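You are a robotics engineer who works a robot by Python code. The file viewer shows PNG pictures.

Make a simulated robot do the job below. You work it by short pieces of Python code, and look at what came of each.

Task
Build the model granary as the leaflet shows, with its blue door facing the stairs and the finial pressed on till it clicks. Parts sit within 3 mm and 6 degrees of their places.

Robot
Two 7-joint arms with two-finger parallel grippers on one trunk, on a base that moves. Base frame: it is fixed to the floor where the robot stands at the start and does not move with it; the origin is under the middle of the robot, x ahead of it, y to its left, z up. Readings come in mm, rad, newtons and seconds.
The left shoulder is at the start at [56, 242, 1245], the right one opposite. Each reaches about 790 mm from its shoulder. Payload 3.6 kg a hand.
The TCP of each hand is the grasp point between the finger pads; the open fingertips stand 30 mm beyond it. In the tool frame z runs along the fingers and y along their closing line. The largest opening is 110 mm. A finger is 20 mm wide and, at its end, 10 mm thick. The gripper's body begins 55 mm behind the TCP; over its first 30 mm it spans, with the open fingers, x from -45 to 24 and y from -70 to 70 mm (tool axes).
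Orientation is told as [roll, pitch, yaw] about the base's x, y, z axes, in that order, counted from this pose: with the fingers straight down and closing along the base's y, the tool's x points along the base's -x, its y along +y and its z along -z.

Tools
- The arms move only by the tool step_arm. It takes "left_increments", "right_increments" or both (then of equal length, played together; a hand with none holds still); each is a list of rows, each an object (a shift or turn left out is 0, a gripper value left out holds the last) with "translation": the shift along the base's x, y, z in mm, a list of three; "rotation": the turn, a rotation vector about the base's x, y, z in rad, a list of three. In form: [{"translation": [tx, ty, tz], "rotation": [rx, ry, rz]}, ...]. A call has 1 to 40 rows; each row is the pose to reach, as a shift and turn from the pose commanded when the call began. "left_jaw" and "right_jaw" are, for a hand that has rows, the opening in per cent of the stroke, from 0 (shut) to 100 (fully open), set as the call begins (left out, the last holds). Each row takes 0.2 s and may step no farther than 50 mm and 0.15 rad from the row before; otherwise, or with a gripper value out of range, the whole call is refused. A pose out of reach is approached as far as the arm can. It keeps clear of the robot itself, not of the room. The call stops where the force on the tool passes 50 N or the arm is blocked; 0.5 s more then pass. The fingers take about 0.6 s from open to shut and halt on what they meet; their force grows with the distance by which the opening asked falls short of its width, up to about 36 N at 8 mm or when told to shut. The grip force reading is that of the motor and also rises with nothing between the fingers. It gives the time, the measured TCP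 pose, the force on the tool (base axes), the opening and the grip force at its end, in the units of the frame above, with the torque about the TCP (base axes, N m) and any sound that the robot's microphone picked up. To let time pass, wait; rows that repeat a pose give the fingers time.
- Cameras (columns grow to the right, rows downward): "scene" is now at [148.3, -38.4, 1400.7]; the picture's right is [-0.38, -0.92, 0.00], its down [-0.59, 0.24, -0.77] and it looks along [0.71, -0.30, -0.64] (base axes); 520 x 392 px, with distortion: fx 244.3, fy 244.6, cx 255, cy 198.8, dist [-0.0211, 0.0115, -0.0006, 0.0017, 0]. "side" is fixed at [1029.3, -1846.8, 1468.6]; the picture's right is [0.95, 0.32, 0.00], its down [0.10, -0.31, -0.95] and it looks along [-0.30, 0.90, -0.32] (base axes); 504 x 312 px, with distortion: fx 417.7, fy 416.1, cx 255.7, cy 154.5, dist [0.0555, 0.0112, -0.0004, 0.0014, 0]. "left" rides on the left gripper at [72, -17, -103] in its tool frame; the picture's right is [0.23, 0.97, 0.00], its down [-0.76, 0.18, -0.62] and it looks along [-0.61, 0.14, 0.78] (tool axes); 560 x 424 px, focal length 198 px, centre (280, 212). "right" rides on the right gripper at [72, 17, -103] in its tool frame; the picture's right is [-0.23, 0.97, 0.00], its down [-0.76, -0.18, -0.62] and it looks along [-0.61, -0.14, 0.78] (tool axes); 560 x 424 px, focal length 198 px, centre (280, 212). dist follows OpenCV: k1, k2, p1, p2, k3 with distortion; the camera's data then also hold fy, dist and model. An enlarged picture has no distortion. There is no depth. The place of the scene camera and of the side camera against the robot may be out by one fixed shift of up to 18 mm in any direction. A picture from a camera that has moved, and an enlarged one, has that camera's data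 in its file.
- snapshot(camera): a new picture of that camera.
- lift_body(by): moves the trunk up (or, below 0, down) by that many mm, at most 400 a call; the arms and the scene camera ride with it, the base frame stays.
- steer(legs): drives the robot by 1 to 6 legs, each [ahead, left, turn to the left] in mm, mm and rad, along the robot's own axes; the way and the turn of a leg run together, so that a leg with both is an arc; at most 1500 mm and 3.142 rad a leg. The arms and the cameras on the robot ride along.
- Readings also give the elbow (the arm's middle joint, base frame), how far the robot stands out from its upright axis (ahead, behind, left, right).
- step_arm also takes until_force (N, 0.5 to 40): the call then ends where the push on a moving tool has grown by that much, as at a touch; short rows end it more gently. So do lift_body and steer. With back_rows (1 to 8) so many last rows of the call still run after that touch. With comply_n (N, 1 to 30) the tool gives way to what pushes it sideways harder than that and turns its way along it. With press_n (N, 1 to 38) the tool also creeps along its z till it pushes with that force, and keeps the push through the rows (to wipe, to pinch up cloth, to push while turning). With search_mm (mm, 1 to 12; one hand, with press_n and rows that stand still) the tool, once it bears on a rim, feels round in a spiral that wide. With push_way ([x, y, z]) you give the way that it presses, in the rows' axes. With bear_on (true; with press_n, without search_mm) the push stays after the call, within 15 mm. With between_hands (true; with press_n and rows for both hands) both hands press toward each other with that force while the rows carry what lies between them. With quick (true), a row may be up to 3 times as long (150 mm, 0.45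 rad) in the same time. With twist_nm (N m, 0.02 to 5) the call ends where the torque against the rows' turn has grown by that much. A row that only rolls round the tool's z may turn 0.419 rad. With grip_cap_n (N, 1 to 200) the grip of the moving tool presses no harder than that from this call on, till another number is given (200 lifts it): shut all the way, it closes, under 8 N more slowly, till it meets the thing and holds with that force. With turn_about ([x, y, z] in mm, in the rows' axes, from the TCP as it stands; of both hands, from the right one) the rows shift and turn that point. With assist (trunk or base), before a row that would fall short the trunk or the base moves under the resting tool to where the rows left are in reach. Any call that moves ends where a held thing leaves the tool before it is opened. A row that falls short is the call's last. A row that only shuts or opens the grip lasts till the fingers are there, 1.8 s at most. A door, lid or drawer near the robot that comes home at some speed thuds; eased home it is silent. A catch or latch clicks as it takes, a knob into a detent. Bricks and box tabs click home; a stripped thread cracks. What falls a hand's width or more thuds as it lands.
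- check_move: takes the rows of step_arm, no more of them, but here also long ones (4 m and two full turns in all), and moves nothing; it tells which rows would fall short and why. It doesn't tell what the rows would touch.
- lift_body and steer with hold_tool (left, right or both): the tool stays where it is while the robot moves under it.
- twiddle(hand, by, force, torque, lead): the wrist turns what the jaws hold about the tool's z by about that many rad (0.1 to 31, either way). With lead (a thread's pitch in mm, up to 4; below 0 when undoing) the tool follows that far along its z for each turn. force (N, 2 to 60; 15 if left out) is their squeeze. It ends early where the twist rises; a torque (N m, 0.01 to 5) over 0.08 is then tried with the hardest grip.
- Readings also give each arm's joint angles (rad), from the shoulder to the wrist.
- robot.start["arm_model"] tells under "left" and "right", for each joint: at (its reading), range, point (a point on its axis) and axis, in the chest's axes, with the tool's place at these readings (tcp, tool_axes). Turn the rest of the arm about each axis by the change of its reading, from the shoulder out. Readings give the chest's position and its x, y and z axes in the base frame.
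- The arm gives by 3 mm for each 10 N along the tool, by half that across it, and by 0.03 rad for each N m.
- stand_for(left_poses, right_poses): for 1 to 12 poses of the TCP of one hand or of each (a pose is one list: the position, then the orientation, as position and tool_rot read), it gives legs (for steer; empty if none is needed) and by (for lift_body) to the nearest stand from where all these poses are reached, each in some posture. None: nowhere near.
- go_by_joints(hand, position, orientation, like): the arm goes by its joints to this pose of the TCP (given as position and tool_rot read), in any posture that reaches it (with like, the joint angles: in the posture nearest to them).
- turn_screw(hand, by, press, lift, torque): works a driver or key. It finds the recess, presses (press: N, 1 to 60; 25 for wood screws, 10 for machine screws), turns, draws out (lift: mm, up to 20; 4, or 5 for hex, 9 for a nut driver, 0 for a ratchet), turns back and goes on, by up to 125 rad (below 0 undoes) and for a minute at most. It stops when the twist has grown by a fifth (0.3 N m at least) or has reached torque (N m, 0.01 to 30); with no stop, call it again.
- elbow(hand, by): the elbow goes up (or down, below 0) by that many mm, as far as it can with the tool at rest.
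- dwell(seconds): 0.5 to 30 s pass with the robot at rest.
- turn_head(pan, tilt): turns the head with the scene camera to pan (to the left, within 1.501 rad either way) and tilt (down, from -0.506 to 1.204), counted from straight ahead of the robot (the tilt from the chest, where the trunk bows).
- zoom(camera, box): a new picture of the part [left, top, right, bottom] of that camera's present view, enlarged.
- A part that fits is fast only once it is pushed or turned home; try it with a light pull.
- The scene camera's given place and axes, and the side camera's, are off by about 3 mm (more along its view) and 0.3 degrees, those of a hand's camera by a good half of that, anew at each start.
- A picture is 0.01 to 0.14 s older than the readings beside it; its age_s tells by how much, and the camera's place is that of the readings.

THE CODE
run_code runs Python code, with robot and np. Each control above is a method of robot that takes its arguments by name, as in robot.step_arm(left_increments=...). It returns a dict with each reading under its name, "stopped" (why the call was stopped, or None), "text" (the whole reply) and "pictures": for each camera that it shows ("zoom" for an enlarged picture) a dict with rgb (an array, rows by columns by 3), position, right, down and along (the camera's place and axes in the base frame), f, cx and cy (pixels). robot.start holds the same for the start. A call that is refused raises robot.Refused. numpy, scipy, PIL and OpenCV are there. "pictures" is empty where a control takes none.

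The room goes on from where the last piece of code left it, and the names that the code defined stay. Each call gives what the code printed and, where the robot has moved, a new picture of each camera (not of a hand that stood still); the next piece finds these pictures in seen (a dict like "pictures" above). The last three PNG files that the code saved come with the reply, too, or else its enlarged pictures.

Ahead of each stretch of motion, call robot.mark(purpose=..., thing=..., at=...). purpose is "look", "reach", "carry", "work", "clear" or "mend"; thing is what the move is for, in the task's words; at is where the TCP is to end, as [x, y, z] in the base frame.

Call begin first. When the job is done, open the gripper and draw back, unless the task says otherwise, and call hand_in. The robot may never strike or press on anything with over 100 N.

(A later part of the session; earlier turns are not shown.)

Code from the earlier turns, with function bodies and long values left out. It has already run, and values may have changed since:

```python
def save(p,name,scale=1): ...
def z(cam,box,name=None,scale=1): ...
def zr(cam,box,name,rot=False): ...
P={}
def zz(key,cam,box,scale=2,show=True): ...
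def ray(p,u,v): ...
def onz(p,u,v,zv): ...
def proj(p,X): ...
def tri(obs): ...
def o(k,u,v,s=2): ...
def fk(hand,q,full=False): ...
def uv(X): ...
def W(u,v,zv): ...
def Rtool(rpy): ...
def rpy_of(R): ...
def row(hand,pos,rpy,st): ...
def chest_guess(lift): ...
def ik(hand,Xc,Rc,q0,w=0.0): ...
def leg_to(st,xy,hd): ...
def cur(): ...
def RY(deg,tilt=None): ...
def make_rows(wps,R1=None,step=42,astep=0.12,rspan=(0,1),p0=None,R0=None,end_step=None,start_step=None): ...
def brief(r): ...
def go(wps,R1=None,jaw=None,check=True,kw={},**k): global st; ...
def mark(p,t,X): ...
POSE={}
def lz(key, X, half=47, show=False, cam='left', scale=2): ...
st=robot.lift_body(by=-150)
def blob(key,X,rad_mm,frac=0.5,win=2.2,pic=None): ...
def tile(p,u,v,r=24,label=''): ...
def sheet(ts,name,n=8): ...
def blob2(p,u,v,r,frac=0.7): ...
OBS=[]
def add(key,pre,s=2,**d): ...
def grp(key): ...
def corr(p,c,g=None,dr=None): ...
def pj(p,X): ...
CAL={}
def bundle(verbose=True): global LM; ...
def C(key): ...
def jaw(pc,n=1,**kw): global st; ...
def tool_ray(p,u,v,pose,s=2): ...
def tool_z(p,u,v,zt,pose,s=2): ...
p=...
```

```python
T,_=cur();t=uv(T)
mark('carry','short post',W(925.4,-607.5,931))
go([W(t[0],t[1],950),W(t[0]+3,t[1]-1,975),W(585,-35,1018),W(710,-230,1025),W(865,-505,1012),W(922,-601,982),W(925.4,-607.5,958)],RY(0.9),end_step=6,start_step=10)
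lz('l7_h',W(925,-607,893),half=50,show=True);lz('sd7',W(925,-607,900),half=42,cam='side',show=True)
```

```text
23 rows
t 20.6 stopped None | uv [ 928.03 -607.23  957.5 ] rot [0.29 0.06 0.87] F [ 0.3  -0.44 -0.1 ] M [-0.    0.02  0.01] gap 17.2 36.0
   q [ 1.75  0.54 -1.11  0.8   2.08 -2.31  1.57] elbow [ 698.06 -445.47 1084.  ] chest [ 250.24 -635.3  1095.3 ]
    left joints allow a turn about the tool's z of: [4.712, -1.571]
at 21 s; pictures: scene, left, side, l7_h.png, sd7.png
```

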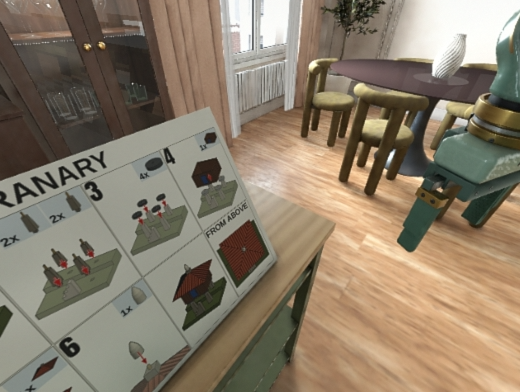

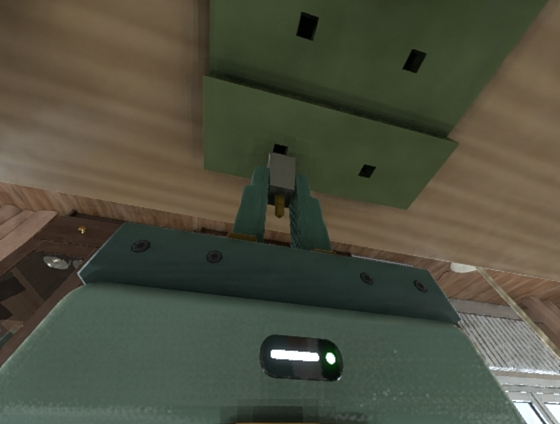

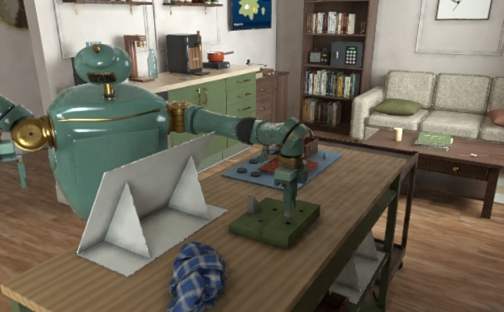

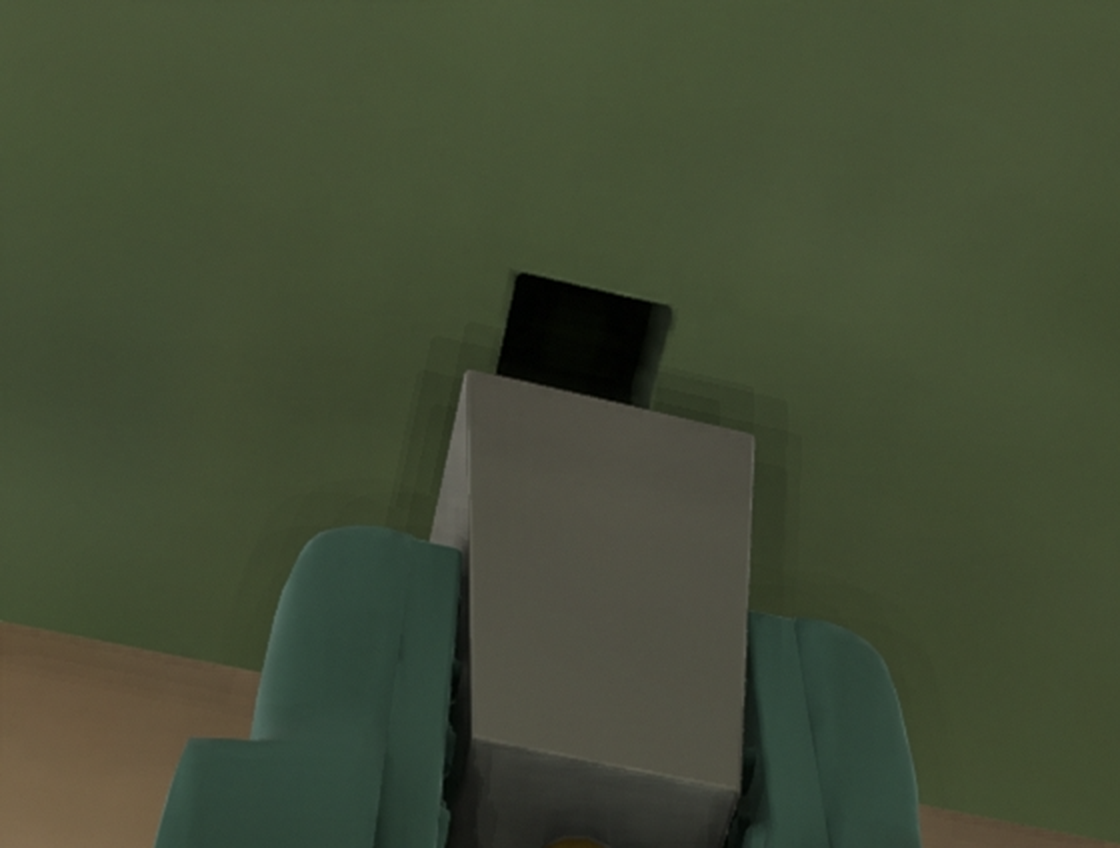

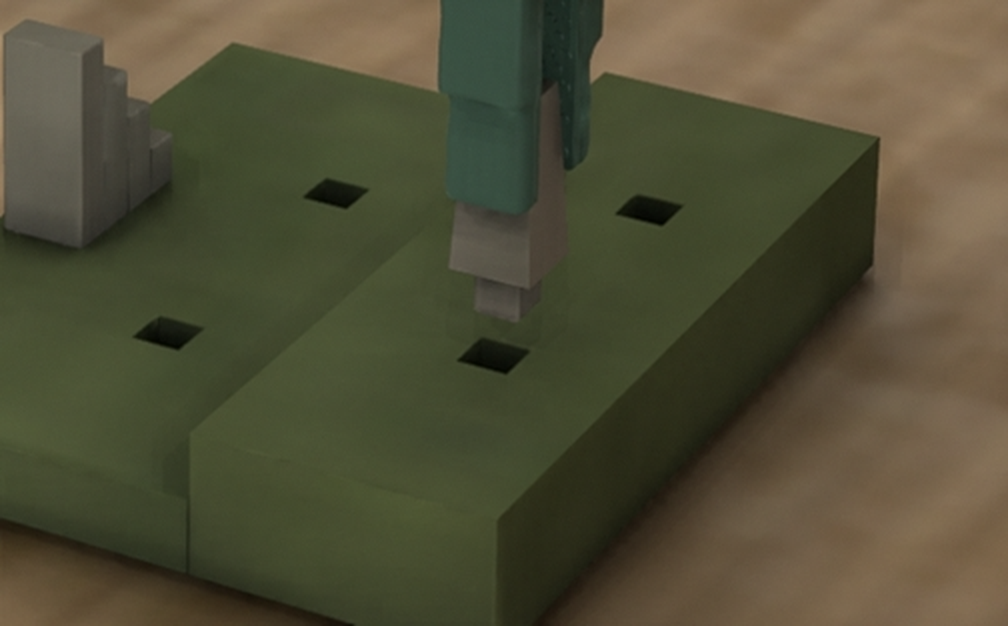

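```python
def oz(key,u,v,zv,s=2): return uv(onz(C(key),(u+.5)/s-.5,(v+.5)/s-.5,zv))
def t2(*a,s=2):
    X,e=tri([(C(k),(u+.5)/s-.5,(v+.5)/s-.5) for k,u,v in a]);return uv(X),e
print('hole nr,nl',oz('l7_h',513,270,880),oz('l7_h',673,306,880))
print('post bnr,bnl',oz('l7_h',467,370,906.9),oz('l7_h',754,435,906.9))
print('side hole',[oz('sd7',*a,880) for a in [(457,363),(508,374),(529,349),(482,339)]])
print('tri post bnr',t2(('l7_h',467,370),('sd7',449,268)),'tri hole nr',t2(('l7_h',513,270),('sd7',457,363)))
print('side post',[oz('sd7',*a,906.9) for a in [(449,268),(528,288),(567,250)]])
for zt in (893,895,897):print('side tenon',[oz('sd7',*a,zt) for a in [(474,311),(520,321),(541,300)]])
```

```text
hole nr,nl [ 918.17 -612.31  880.  ] [ 917.9  -598.81  880.  ]
post bnr,bnl [ 916.59 -615.62  906.9 ] [ 916.35 -594.24  906.9 ]
side hole [array([ 919.6 , -614.66,  880.  ]), array([ 932.54, -613.17,  880.  ]), array([ 931.21, -599.31,  880.  ]), array([ 919.2 , -600.71,  880.  ])]
tri post bnr (array([ 917.24, -615.56,  905.17]), [0.05, 0.05]) tri hole nr (array([ 918.54, -612.29,  878.65]), [0.12, 0.12])
side post [array([ 918.74, -618.63,  906.9 ]), array([ 939.36, -617.97,  906.9 ]), array([ 938.56, -595.55,  906.9 ])]
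side tenon [array([ 921.97, -611.11,  893.  ]), array([ 933.67, -609.9 ,  893.  ]), array([ 933.16, -597.66,  893.  ])]
side tenon [array([ 923.67, -614.54,  895.  ]), array([ 935.32, -613.33,  895.  ]), array([ 934.82, -601.14,  895.  ])]
side tenon [array([ 925.36, -617.96,  897.  ]), array([ 936.98, -616.76,  897.  ]), array([ 936.48, -604.61,  897.  ])]
at 21 s; pictures: none, as the robot has not moved
```

```python
def rel(ds,rot=None,**kw):
    global st
    n=len(ds);rot=np.zeros(3) if rot is None else np.array(rot,float)
    rows=[dict(translation=[float(x) for x in W(*d)],rotation=[float(x) for x in rot*min(1,(i+1)/min(n,2))]) for i,d in enumerate(ds)]
    st=robot.step_arm(left_increments=rows,**kw);brief(st);return st
rel([(-1.5,-0.4,-5),(-2.5,-0.65,-9.5),(-2.5,-0.65,-11.5)])
lz('l8_h',W(925,-607,885),half=50,show=True);lz('sd8',W(925,-607,890),half=42,cam='side',show=True)
```

```text
t 21.8 stopped None | uv [ 924.2  -607.06  948.7 ] rot [0.29 0.06 0.87] F [-0.33  0.54 -0.7 ] M [ 0.   -0.02 -0.02] gap 17.2 35.9
   q [ 1.72  0.56 -1.11  0.85  2.07 -2.29  1.58] elbow [ 694.9  -441.36 1075.7 ] chest [ 250.24 -635.3  1095.3 ]
    left joints allow a turn about the tool's z of: [4.712, -1.571]
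at 22 s; pictures: scene, left, side, l8_h.png, sd8.png
```

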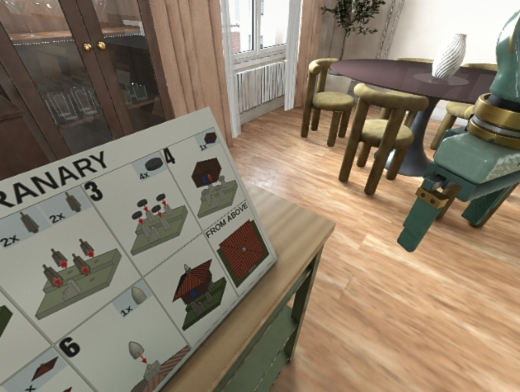

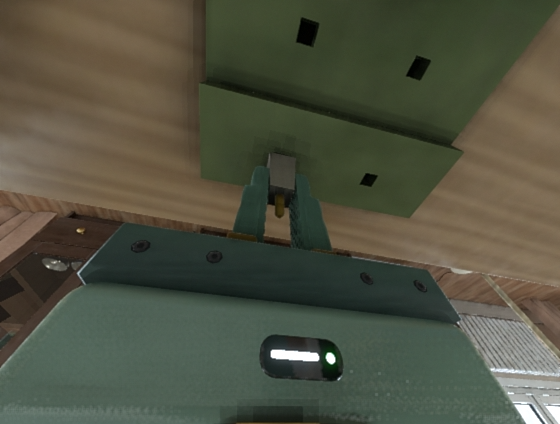

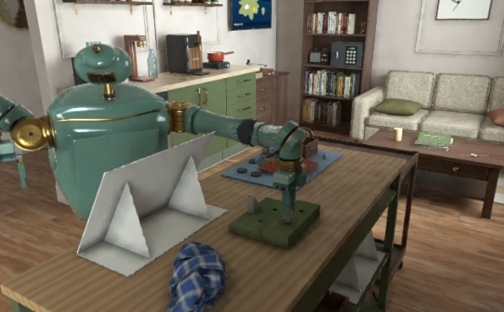

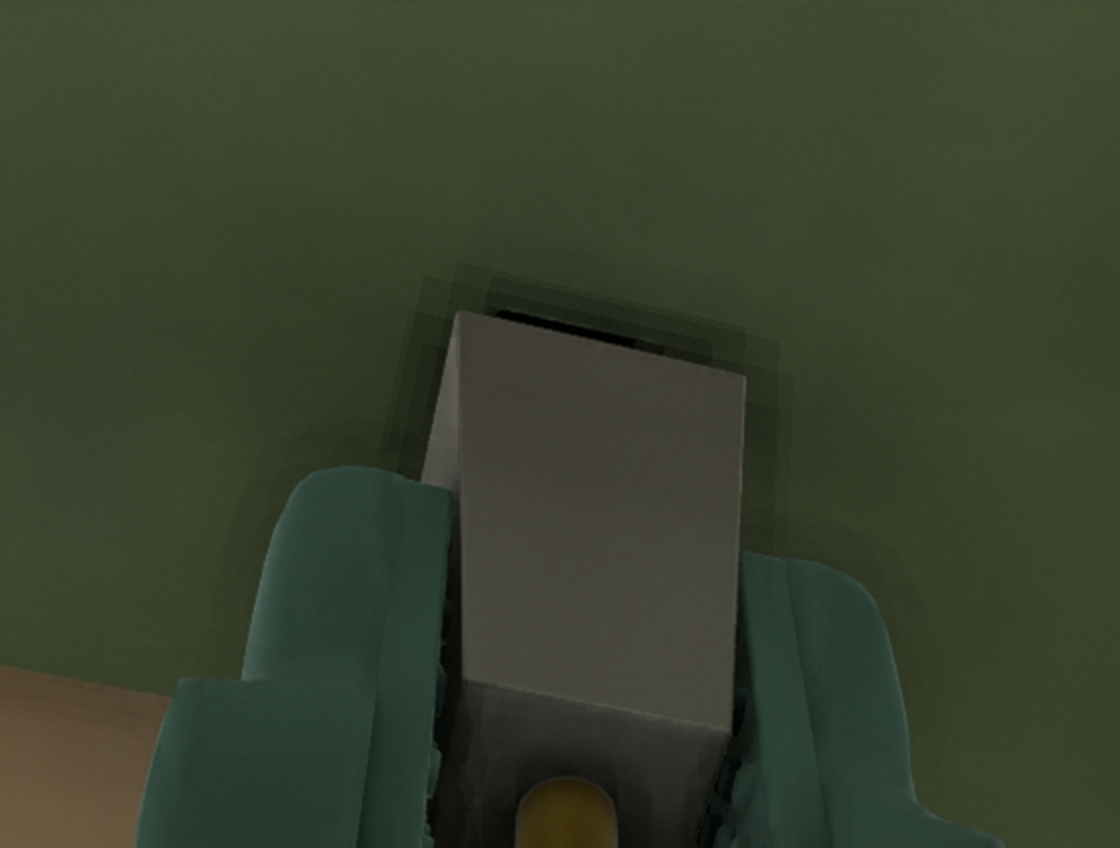

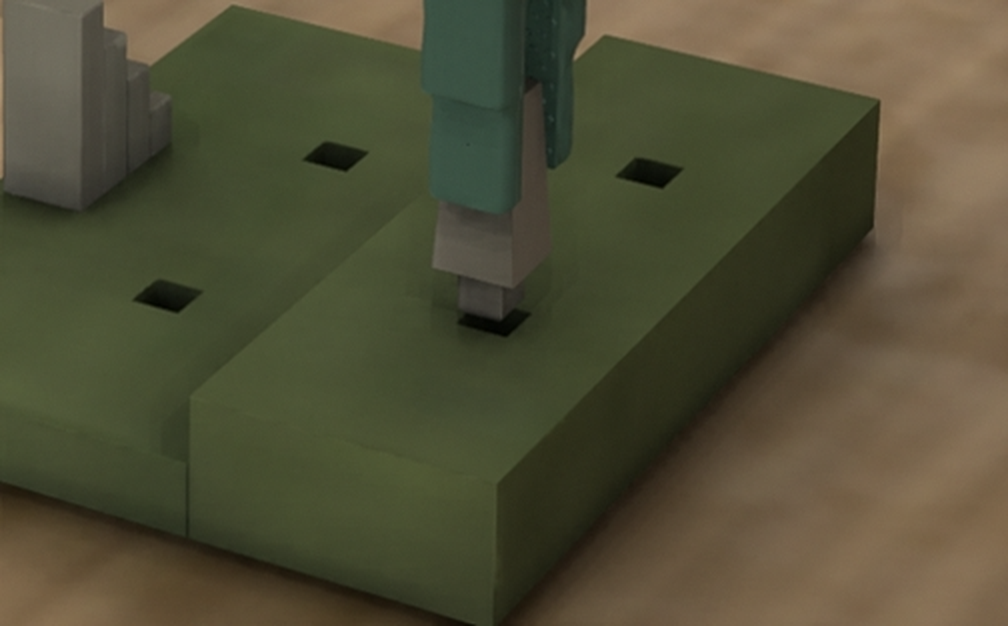

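```python
a,_=t2(('l8_h',458,311),('sd8',433,268));b,_=t2(('l8_h',497,309),('sd8',457,325));print(a,b,a+[10.6,10.6,0]-b-[6.7,6.7,0])
print(oz('l8_h',458,311,a[2]),oz('l8_h',745,377,a[2]),oz('l8_h',497,309,b[2]),oz('l8_h',665,347,b[2]))
```

```text
[ 913.82 -617.02  894.85] [ 918.96 -613.31  879.38] [-1.24  0.19 15.46]
[ 913.65 -617.13  894.85] [ 913.5  -595.5   894.85] [ 918.94 -613.32  879.38] [ 918.78 -599.5   879.38]
at 22 s; pictures: none, as the robot has not moved
```

```python
rel([(1.1,-0.1,-1),(1.1,-0.1,-4),(1.1,-0.1,-8),(1.1,-0.1,-12),(1.1,-0.1,-15),(1.1,-0.1,-17),(1.1,-0.1,-19)],until_force=5)
lz('l9_h',W(925,-607,885),half=50,show=True);lz('sd9',W(925,-607,890),half=42,cam='side',show=True)
```

```text
t 23.9 stopped stopped in row 7 (left hand): the force on the tool changed by as much as was asked; the commanded pose now lies on the row's line, as far along as the tool got | uv [ 924.55 -606.77  932.  ] rot [-0.06 -0.23  0.93] F [ 0.16 -0.27 -0.6 ] M [-0.03 -0.01  0.03] gap 17.2 35.6
   q [ 1.69  0.57 -1.11  0.87  2.03 -2.25  1.56] elbow [ 694.23 -434.64 1064.6 ] chest [ 250.35 -635.37 1095.3 ]
    left joints allow a turn about the tool's z of: [4.712, -1.571] | stopped in row 7 (left hand): the force on the tool changed by as much as was asked; the commanded pose now lies on the row's line, as far along as the tool got
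at 24 s; pictures: scene, left, side, l9_h.png, sd9.png
```

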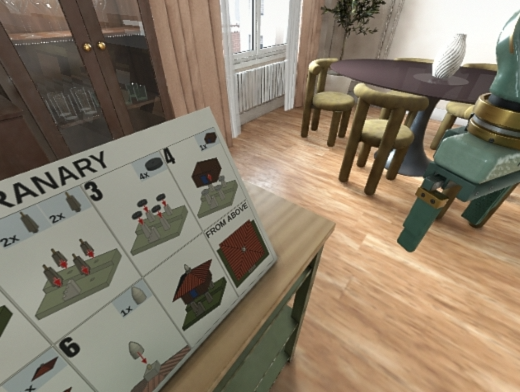

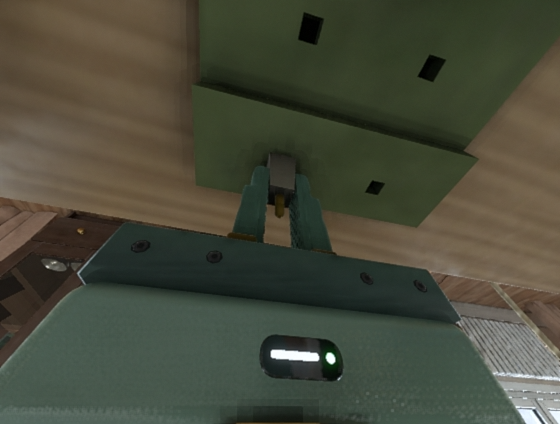

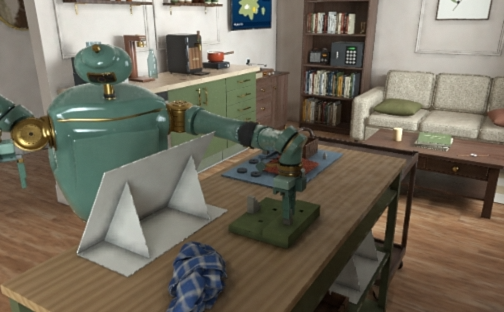

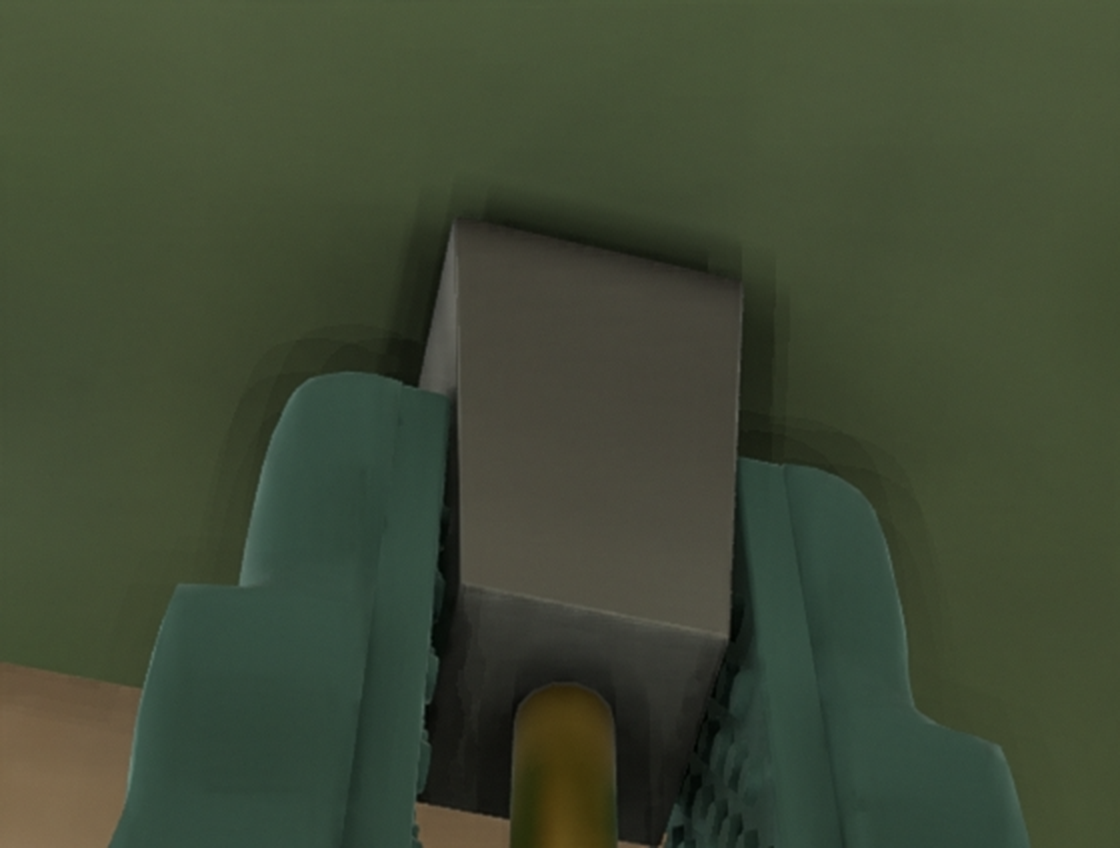

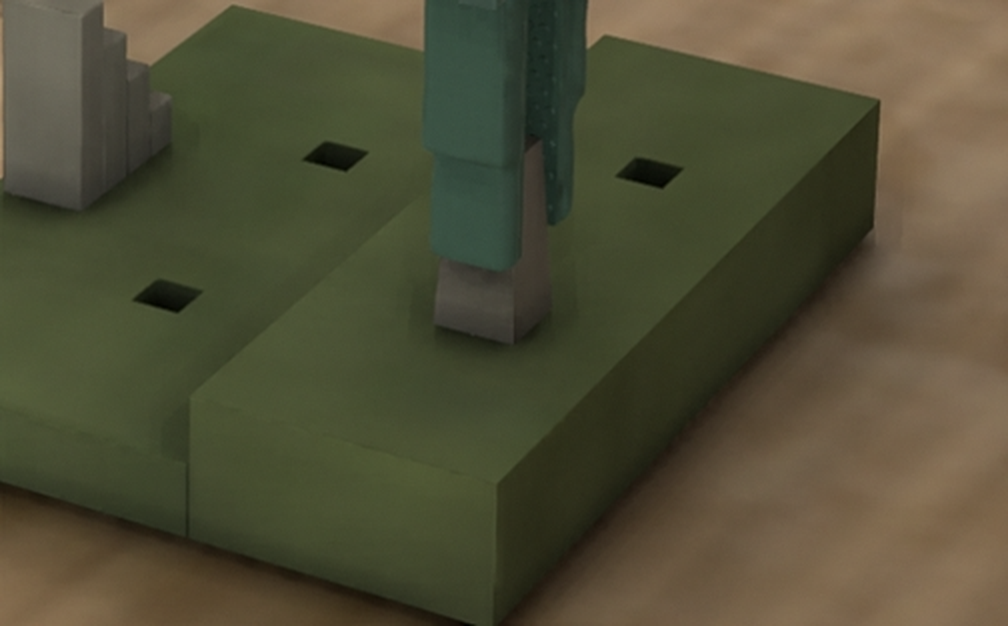

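```python
t=uv(cur()[0])
mark('clear','short post',W(t[0],t[1],985))
jaw(38)
G=W(536.5,63.8,917)
mark('reach','second short post',G)
go([W(t[0],t[1],965),W(t[0]-3,t[1]+3,988),W(865,-505,1012),W(710,-220,1015),W(570,25,1008),W(538,62,980),W(536.5,63.8,950),G],RY(0.3),end_step=5,start_step=12)
lz('l10_B',W(536,64,895),half=60,show=True)
```

```text
t 24.9 stopped None | uv [ 925.55 -606.24  932.4 ] rot [0.34 0.11 0.98] F [-0.85  0.12 -0.1 ] M [-0.    0.01  0.01] gap 41.2 0.0
   q [ 1.69  0.57 -1.11  0.86  2.04 -2.26  1.56] elbow [ 692.8  -437.42 1070.  ] chest [ 250.21 -635.2  1095.3 ]
    left joints allow a turn about the tool's z of: [4.712, -1.571]
24 rows
t 30.1 stopped None | uv [534.11  61.67 915.6 ] rot [ 0.   -0.06  0.01] F [-0.18  0.37  0.1 ] M [ 0.04 -0.02  0.01] gap 41.2 0.1
   q [ 2.1   2.36 -1.42  1.27  2.12 -2.33  0.21] elbow [ 330.81 -127.83 1035.5 ] chest [ 249.98 -635.05 1095.1 ]
    left joints allow a turn about the tool's z of: [3.491, -3.491]
at 30 s; pictures: scene, left, side, l10_B.png
```

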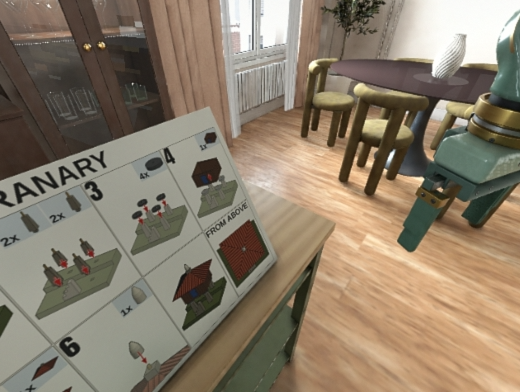

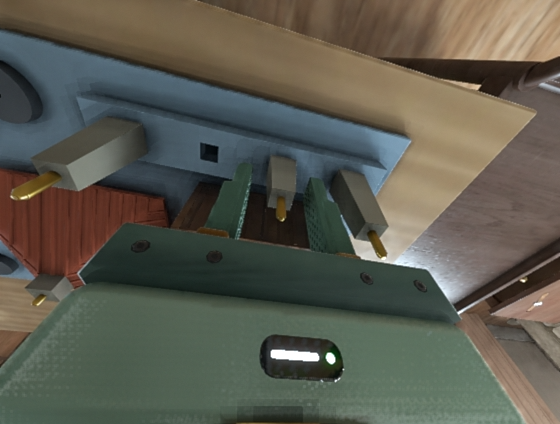

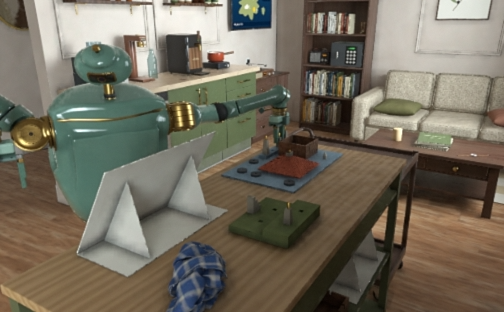

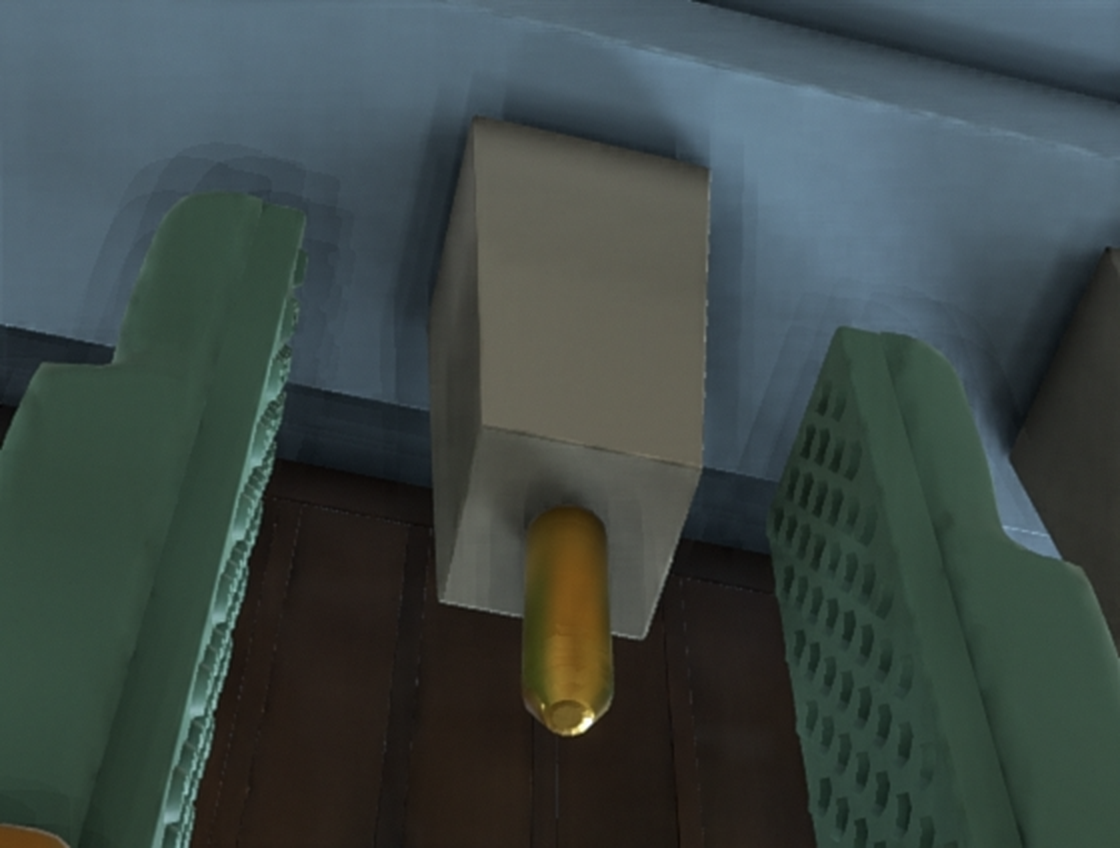

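```python
def camtcp():
    p=robot.snapshot(camera='left')['pictures']['left'];_,R=cur()
    return uv(np.array(p['position'])-R@np.array([72,-17,-103.]))
print(camtcp());jaw(0);print(camtcp())
t=uv(cur()[0]);gB=t.copy()
H=np.array([924.0,-516.7])+(t[:2]-[536.7,64.7])+[-0.9,2.2];zs=t[2]+15
mark('carry','second short post',W(*H,zs))
go([W(t[0],t[1],950),W(t[0]+3,t[1]-1,975),W(585,25,1018),W(710,-170,1022),W(865,-425,1010),W(H[0]-3,H[1]+5,982),W(*H,966),W(*H,zs+21)],RY(0.7),end_step=4,start_step=10)
print(H,zs,camtcp())
lz('l11_h',W(924,-517,890),half=50,show=True);lz('sd11',W(924,-517,895),half=42,cam='side',show=True)
```

```text
[533.91  63.37 915.67]
t 30.6 stopped None | uv [534.43  61.63 916.1 ] rot [ 0.   -0.06  0.01] F [-0.36  0.23 -0.2 ] M [-0.03 -0.01  0.  ] gap 17.4 36.0
   q [ 2.1   2.36 -1.42  1.27  2.12 -2.33  0.22] elbow [ 330.81 -127.83 1035.5 ] chest [ 250.05 -634.93 1095.1 ]
    left joints allow a turn about the tool's z of: [3.491, -3.491]
[534.35  63.26 916.17]
22 rows
t 35.5 stopped None | uv [ 920.98 -515.38  952.6 ] rot [-0.11 -0.17  0.7 ] F [ 0.   0.  -1.9] M [ 0.02  0.03 -0.02] gap 17.4 36.1
   q [ 1.68  0.82 -1.1   1.07  2.17 -2.34  1.56] elbow [ 691.31 -358.16 1071.4 ] chest [ 250.01 -635.66 1094.8 ]
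    left joints allow a turn about the tool's z of: [4.887, -1.571]
[ 920.83 -517.57] 931.1 [ 920.75 -514.26  953.98]
at 35 s; pictures: scene, left, side, l11_h.png, sd11.png
```

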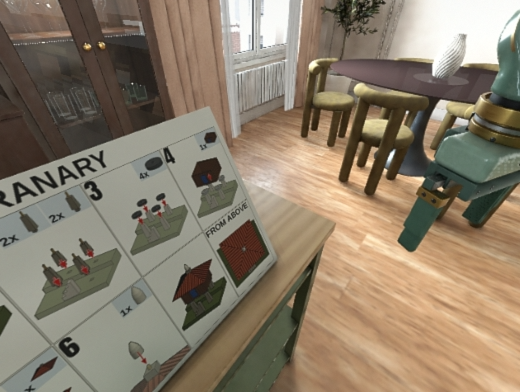

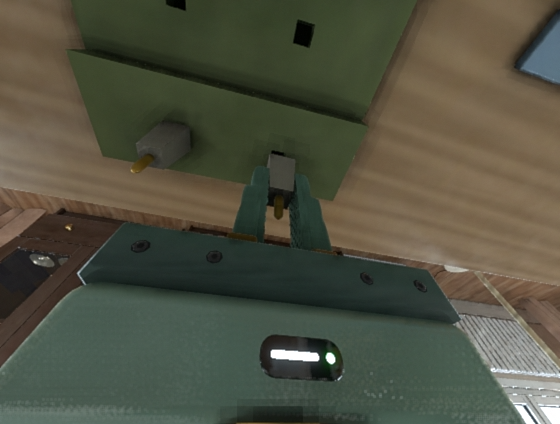

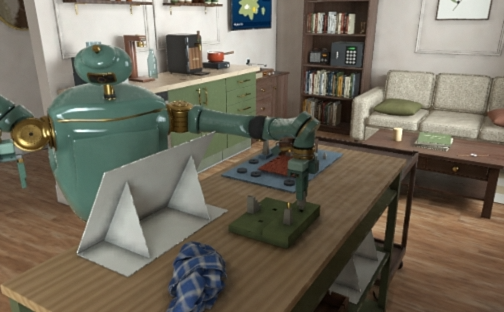

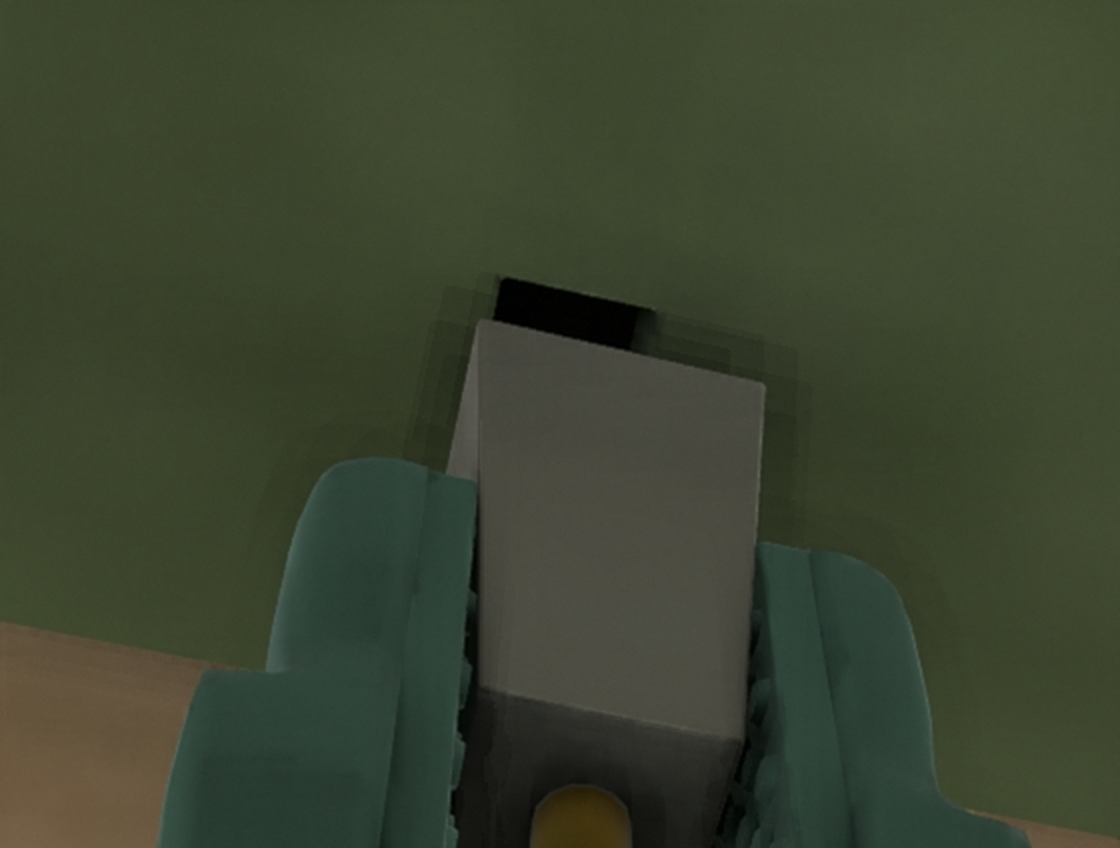

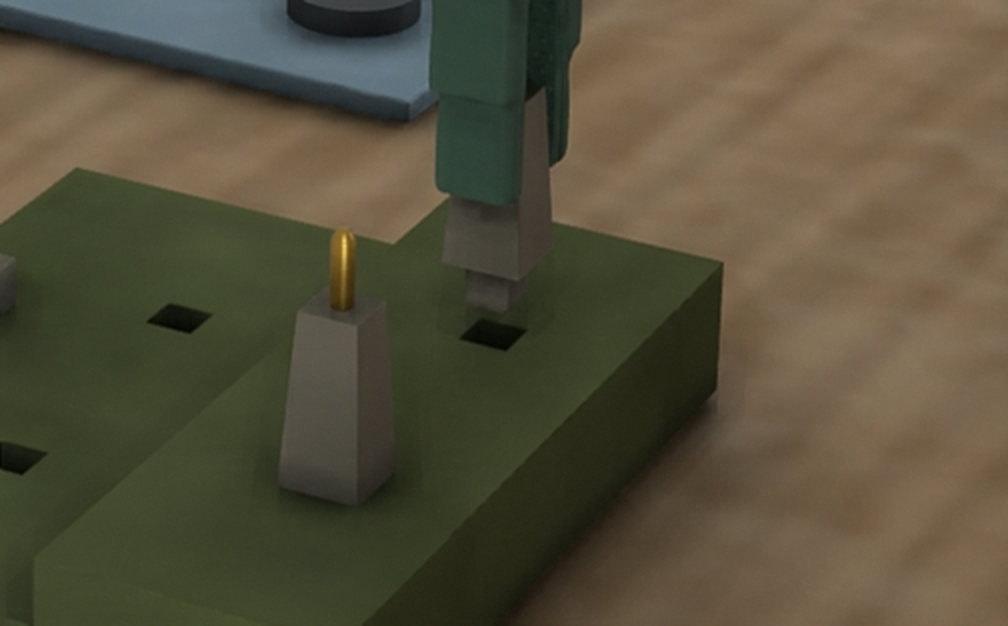

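```python
def post_off(kl,ks,pl,pr,ps,hl,hr,hs):
    a,e1=t2((kl,*pl),(ks,*ps));b,e2=t2((kl,*hl),(ks,*hs))
    p1,p2,h1,h2=oz(kl,*pl,a[2]),oz(kl,*pr,a[2]),oz(kl,*hl,b[2]),oz(kl,*hr,b[2])
    wp=np.linalg.norm(p2-p1);wh=np.linalg.norm(h2-h1)
    d=(p1+p2)/2+[wp/2,0,0]-(h1+h2)/2-[wh/2,0,0]
    print('post',a,e1,'hole',b,e2,'widths',round(wp,2),round(wh,2),'yaws',np.degrees([np.arctan2(p1[0]-p2[0],wp),np.arctan2(h1[0]-h2[0],wh)]),'offset',d);return d
d=post_off('l11_h','sd11',(479,320),(765,384),(442,262),(498,276),(657,311),(459,339))
```

```text
post [ 912.63 -525.17  901.06] [0.41, 0.41] hole [ 917.35 -523.48  879.87] [0.49, 0.49] widths 21.77 13.45 yaws [0.66 1.04] offset [-0.5   2.52 21.18]
at 35 s; pictures: none, as the robot has not moved
```

```python
def insert(d,h,f=4,extra=3.5):
    c=-np.array(d[:2]);zs_=[2.5,5.5]+list(np.linspace(8,h+extra,max(2,int(np.ceil((h+extra-8)/3.2))+1)))
    ds=[(c[0]*k,c[1]*k,-zv) for zv,k in zip(zs_,[0.7]+[1]*40)]
    return rel(ds,until_force=f)
insert([-0.6,2.4],21.2)
lz('sd12',W(924,-517,895),half=42,cam='side',show=True)
```

```text
t 37.8 stopped stopped in row 9 (left hand): the force on the tool changed by as much as was asked; the commanded pose now lies on the row's line, as far along as the tool got | uv [ 922.53 -518.21  932.9 ] rot [-0.06 -0.17  0.7 ] F [-0.29 -0.06 -0.1 ] M [-0.02 -0.01 -0.03] gap 17.4 35.7
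   q [ 1.64  0.82 -1.09  1.07  2.12 -2.28  1.52] elbow [ 686.72 -361.02 1062.6 ] chest [ 250.01 -635.66 1094.8 ]
    left joints allow a turn about the tool's z of: [4.712, -1.571] | stopped in row 9 (left hand): the force on the tool changed by as much as was asked; the commanded pose now lies on the row's line, as far along as the tool got
at 38 s; pictures: scene, left, side, sd12.png
```

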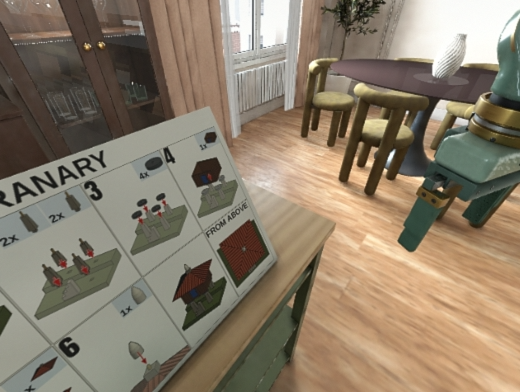

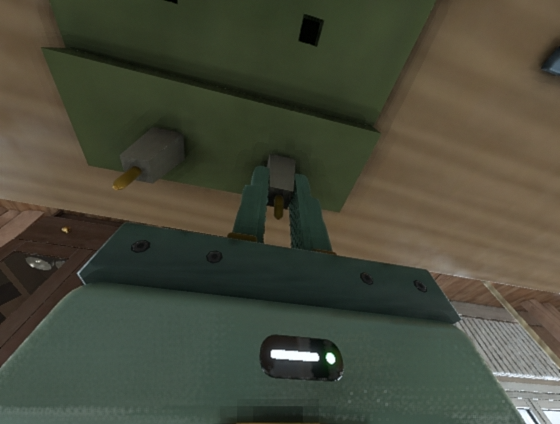

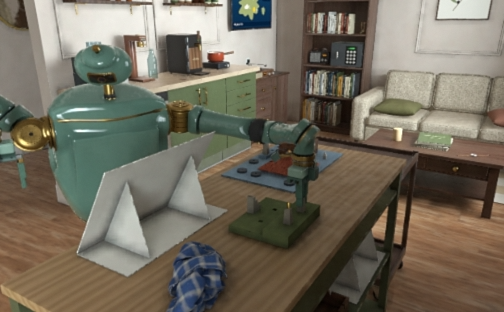

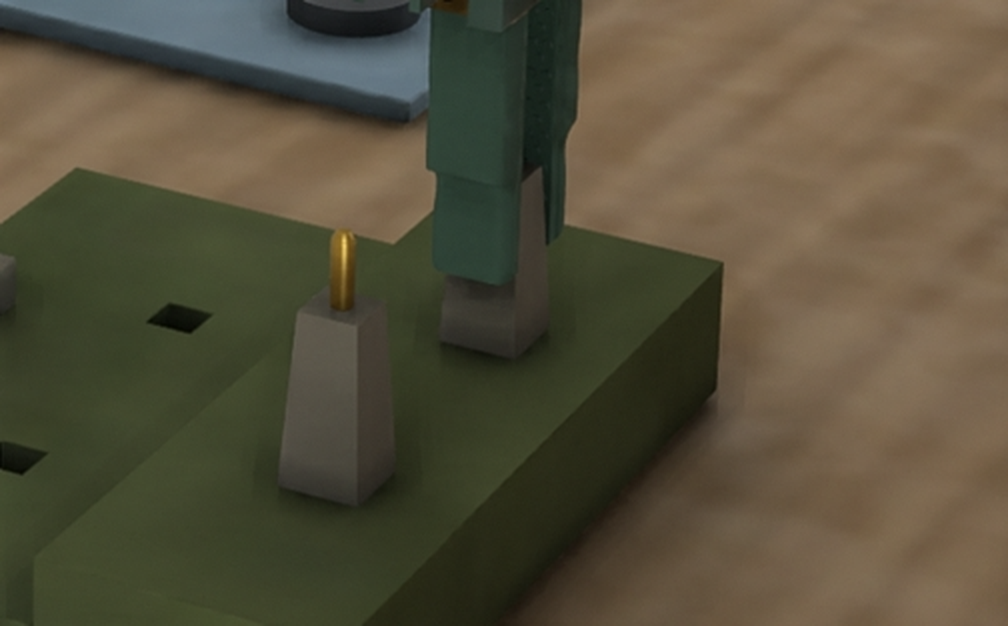

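```python
t=uv(cur()[0])
mark('clear','second short post',W(t[0],t[1],985))
jaw(38)
G=W(538,125.3,935.5)
mark('reach','tall post',G)
go([W(t[0],t[1],965),W(t[0]-3,t[1]+3,988),W(865,-420,1010),W(715,-150,1015),W(575,85,1018),W(540,123,995),W(538,125.3,968),G],RY(0.3),end_step=4,start_step=12)
lz('l13_A',W(536,124,910),half=60,show=True)
```

```text
t 38.9 stopped None | uv [ 922.14 -518.3   932.6 ] rot [-0.06 -0.06  0.7 ] F [-0.1  -0.02 -0.4 ] M [-0.02 -0.   -0.03] gap 41.1 0.1
   q [ 1.64  0.82 -1.09  1.07  2.12 -2.28  1.53] elbow [ 686.77 -357.12 1063.5 ] chest [ 250.01 -635.66 1094.8 ]
    left joints allow a turn about the tool's z of: [4.712, -1.571]
24 rows
t 44.1 stopped None | uv [538.45 126.64 935.9 ] rot [-0.06 -0.06  0.7 ] F [-0.48  0.3  -0.2 ] M [-0.02 -0.01 -0.01] gap 41.1 0.1
   q [ 2.    2.12 -1.26  0.72  1.96 -2.26 -0.14] elbow [ 397.82 -122.4  1072.6 ] chest [ 250.16 -635.42 1094.5 ]
    left joints allow a turn about the tool's z of: [2.793, -3.491]
at 44 s; pictures: scene, left, side, l13_A.png
```

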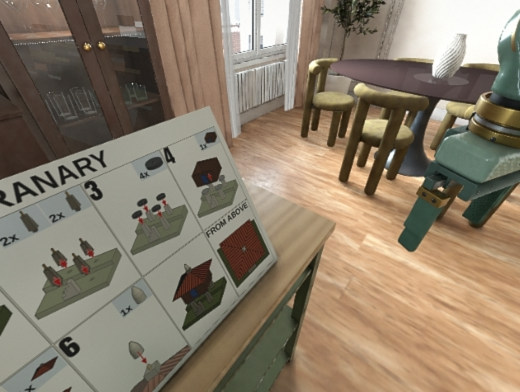

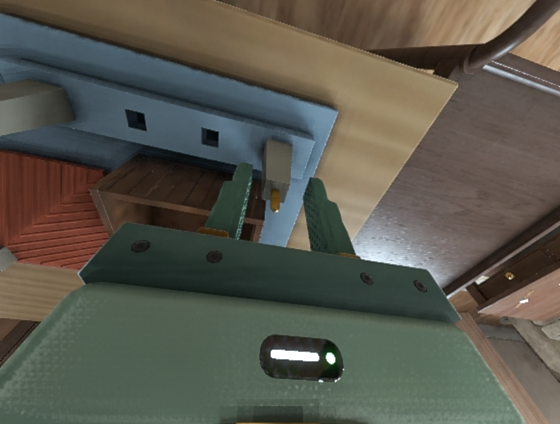

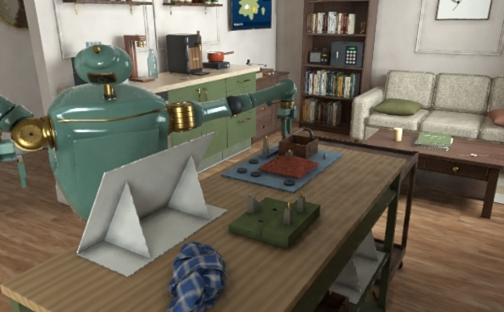

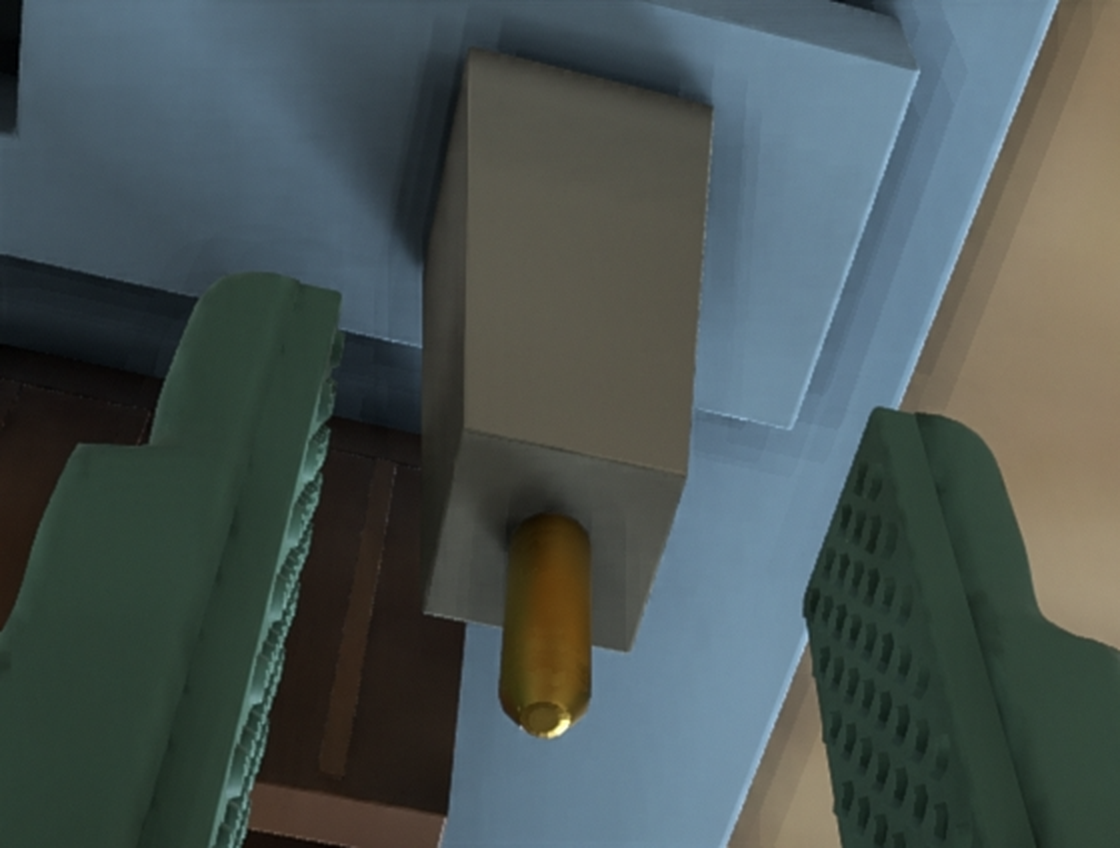

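```python
As=[POSE[k][1].T@np.array([P[k]['right'],P[k]['down'],P[k]['along']]).T for k in POSE if k[0]=='l']
U,_,Vt=np.linalg.svd(np.mean(As,0));ACT=U@Vt
def TC(key):
    q=dict(P[key]);q.update(position=np.array([72,-17,-103.]),right=ACT[:,0],down=ACT[:,1],along=ACT[:,2]);q=corr(q,CAL['left']);q['position']=q['position']+TCO;return q
TCO=np.zeros(3)
def tz(key,u,v,zt,s=2): return onz(TC(key),(u+.5)/s-.5,(v+.5)/s-.5,zt)
print('fingers',tz('l13_A',341,293,29.5),tz('l13_A',877,408,29.5),tz('l13_A',804,604,29.5))
print('fingers',tz('l5_C',290,220,29.5),tz('l5_C',831,336,29.5),tz('l5_C',760,535,29.5))
def top(key,c,zt):
    X=np.array([tz(key,*a,zt) for a in c]);print(key,X.mean(0),np.linalg.norm(X-np.roll(X,1,0),axis=1))
top('l13_A',[(465,427),(687,474),(630,652),(424,613)],8)
top('l5_C',[(467,407),(689,451),(629,627),(420,586)],6)
top('l6_C',[(457,421),(679,464),(622,639),(411,600)],6)
top('l10_B',[(483,425),(701,466),(644,639),(440,601)],6)
```

```text
fingers [  7.34 -21.79  29.5 ] [ 7.21 21.99 29.5 ] [-12.57  21.92  29.5 ]
fingers [  7.36 -22.    29.5 ] [ 7.23 22.2  29.5 ] [-12.82  22.41  29.5 ]
l13_A [ 1.99 -3.53  8.  ] [15.92 15.78 15.8  15.65]
l5_C [0.01 0.47 6.  ] [15.71 15.83 15.95 16.01]
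l6_C [-0.36 -0.17  6.  ] [15.74 15.81 15.84 16.11]
l10_B [-1.91  1.2   6.  ] [15.69 15.67 15.92 15.74]
at 44 s; pictures: none, as the robot has not moved
```

```python
rel([(-1.5,-3.3,-1.5)])
jaw(0)
lz('l14_A',W(536,124,910),half=60)
t=uv(cur()[0])
H=np.array([835.4,-608.1])+(t[:2]-[536.4,124.5])+[0,1.0];zs=t[2]-3
mark('carry','tall post',W(*H,zs))
go([W(t[0],t[1],965),W(t[0]+3,t[1]-1,992),W(590,75,1030),W(715,-180,1032),W(815,-480,1025),W(H[0]-1,H[1]+6,1000),W(*H,975),W(*H,zs+22)],RY(0.9),end_step=4,start_step=10)
print(H,zs,camtcp())
lz('l15_h',W(835,-608,872),half=50,show=True);lz('sd15',W(835,-608,880),half=42,cam='side',show=True)
```

```text
t 44.7 stopped None | uv [537.82 123.02 934.  ] rot [-0.17 -0.11  0.18] F [-0.42 -0.4  -0.4 ] M [-0.02 -0.    0.  ] gap 41.1 0.2
   q [ 2.01  2.14 -1.27  0.77  1.98 -2.27 -0.11] elbow [ 392.   -116.01 1071.  ] chest [ 249.96 -635.46 1094.5 ]
    left joints allow a turn about the tool's z of: [2.967, -3.491]
t 45.2 stopped None | uv [538.   123.16 934.4 ] rot [-0.17  0.    0.18] F [-0.71 -0.05  0.5 ] M [ 0.02 -0.01  0.03] gap 17.2 35.9
   q [ 2.01  2.14 -1.27  0.76  1.98 -2.27 -0.11] elbow [ 392.   -116.01 1071.  ] chest [ 249.94 -635.36 1094.5 ]
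    left joints allow a turn about the tool's z of: [2.967, -3.491]
25 rows
t 51.2 stopped None | uv [ 837.33 -609.31  954.9 ] rot [ 0.06 -0.06  0.93] F [ 0.47  0.21 -0.2 ] M [0.01 0.02 0.  ] gap 17.2 36.2
   q [ 1.71  0.79 -1.24  1.44  2.29 -2.28  1.97] elbow [ 689.01 -368.61 1079.7 ] chest [ 248.88 -635.19 1098.4 ]
    left joints allow a turn about the tool's z of: [5.236, -1.222]
[ 837.   -608.44] 931.4 [ 835.71 -607.22  953.69]
at 51 s; pictures: scene, left, side, l15_h.png, sd15.png
```

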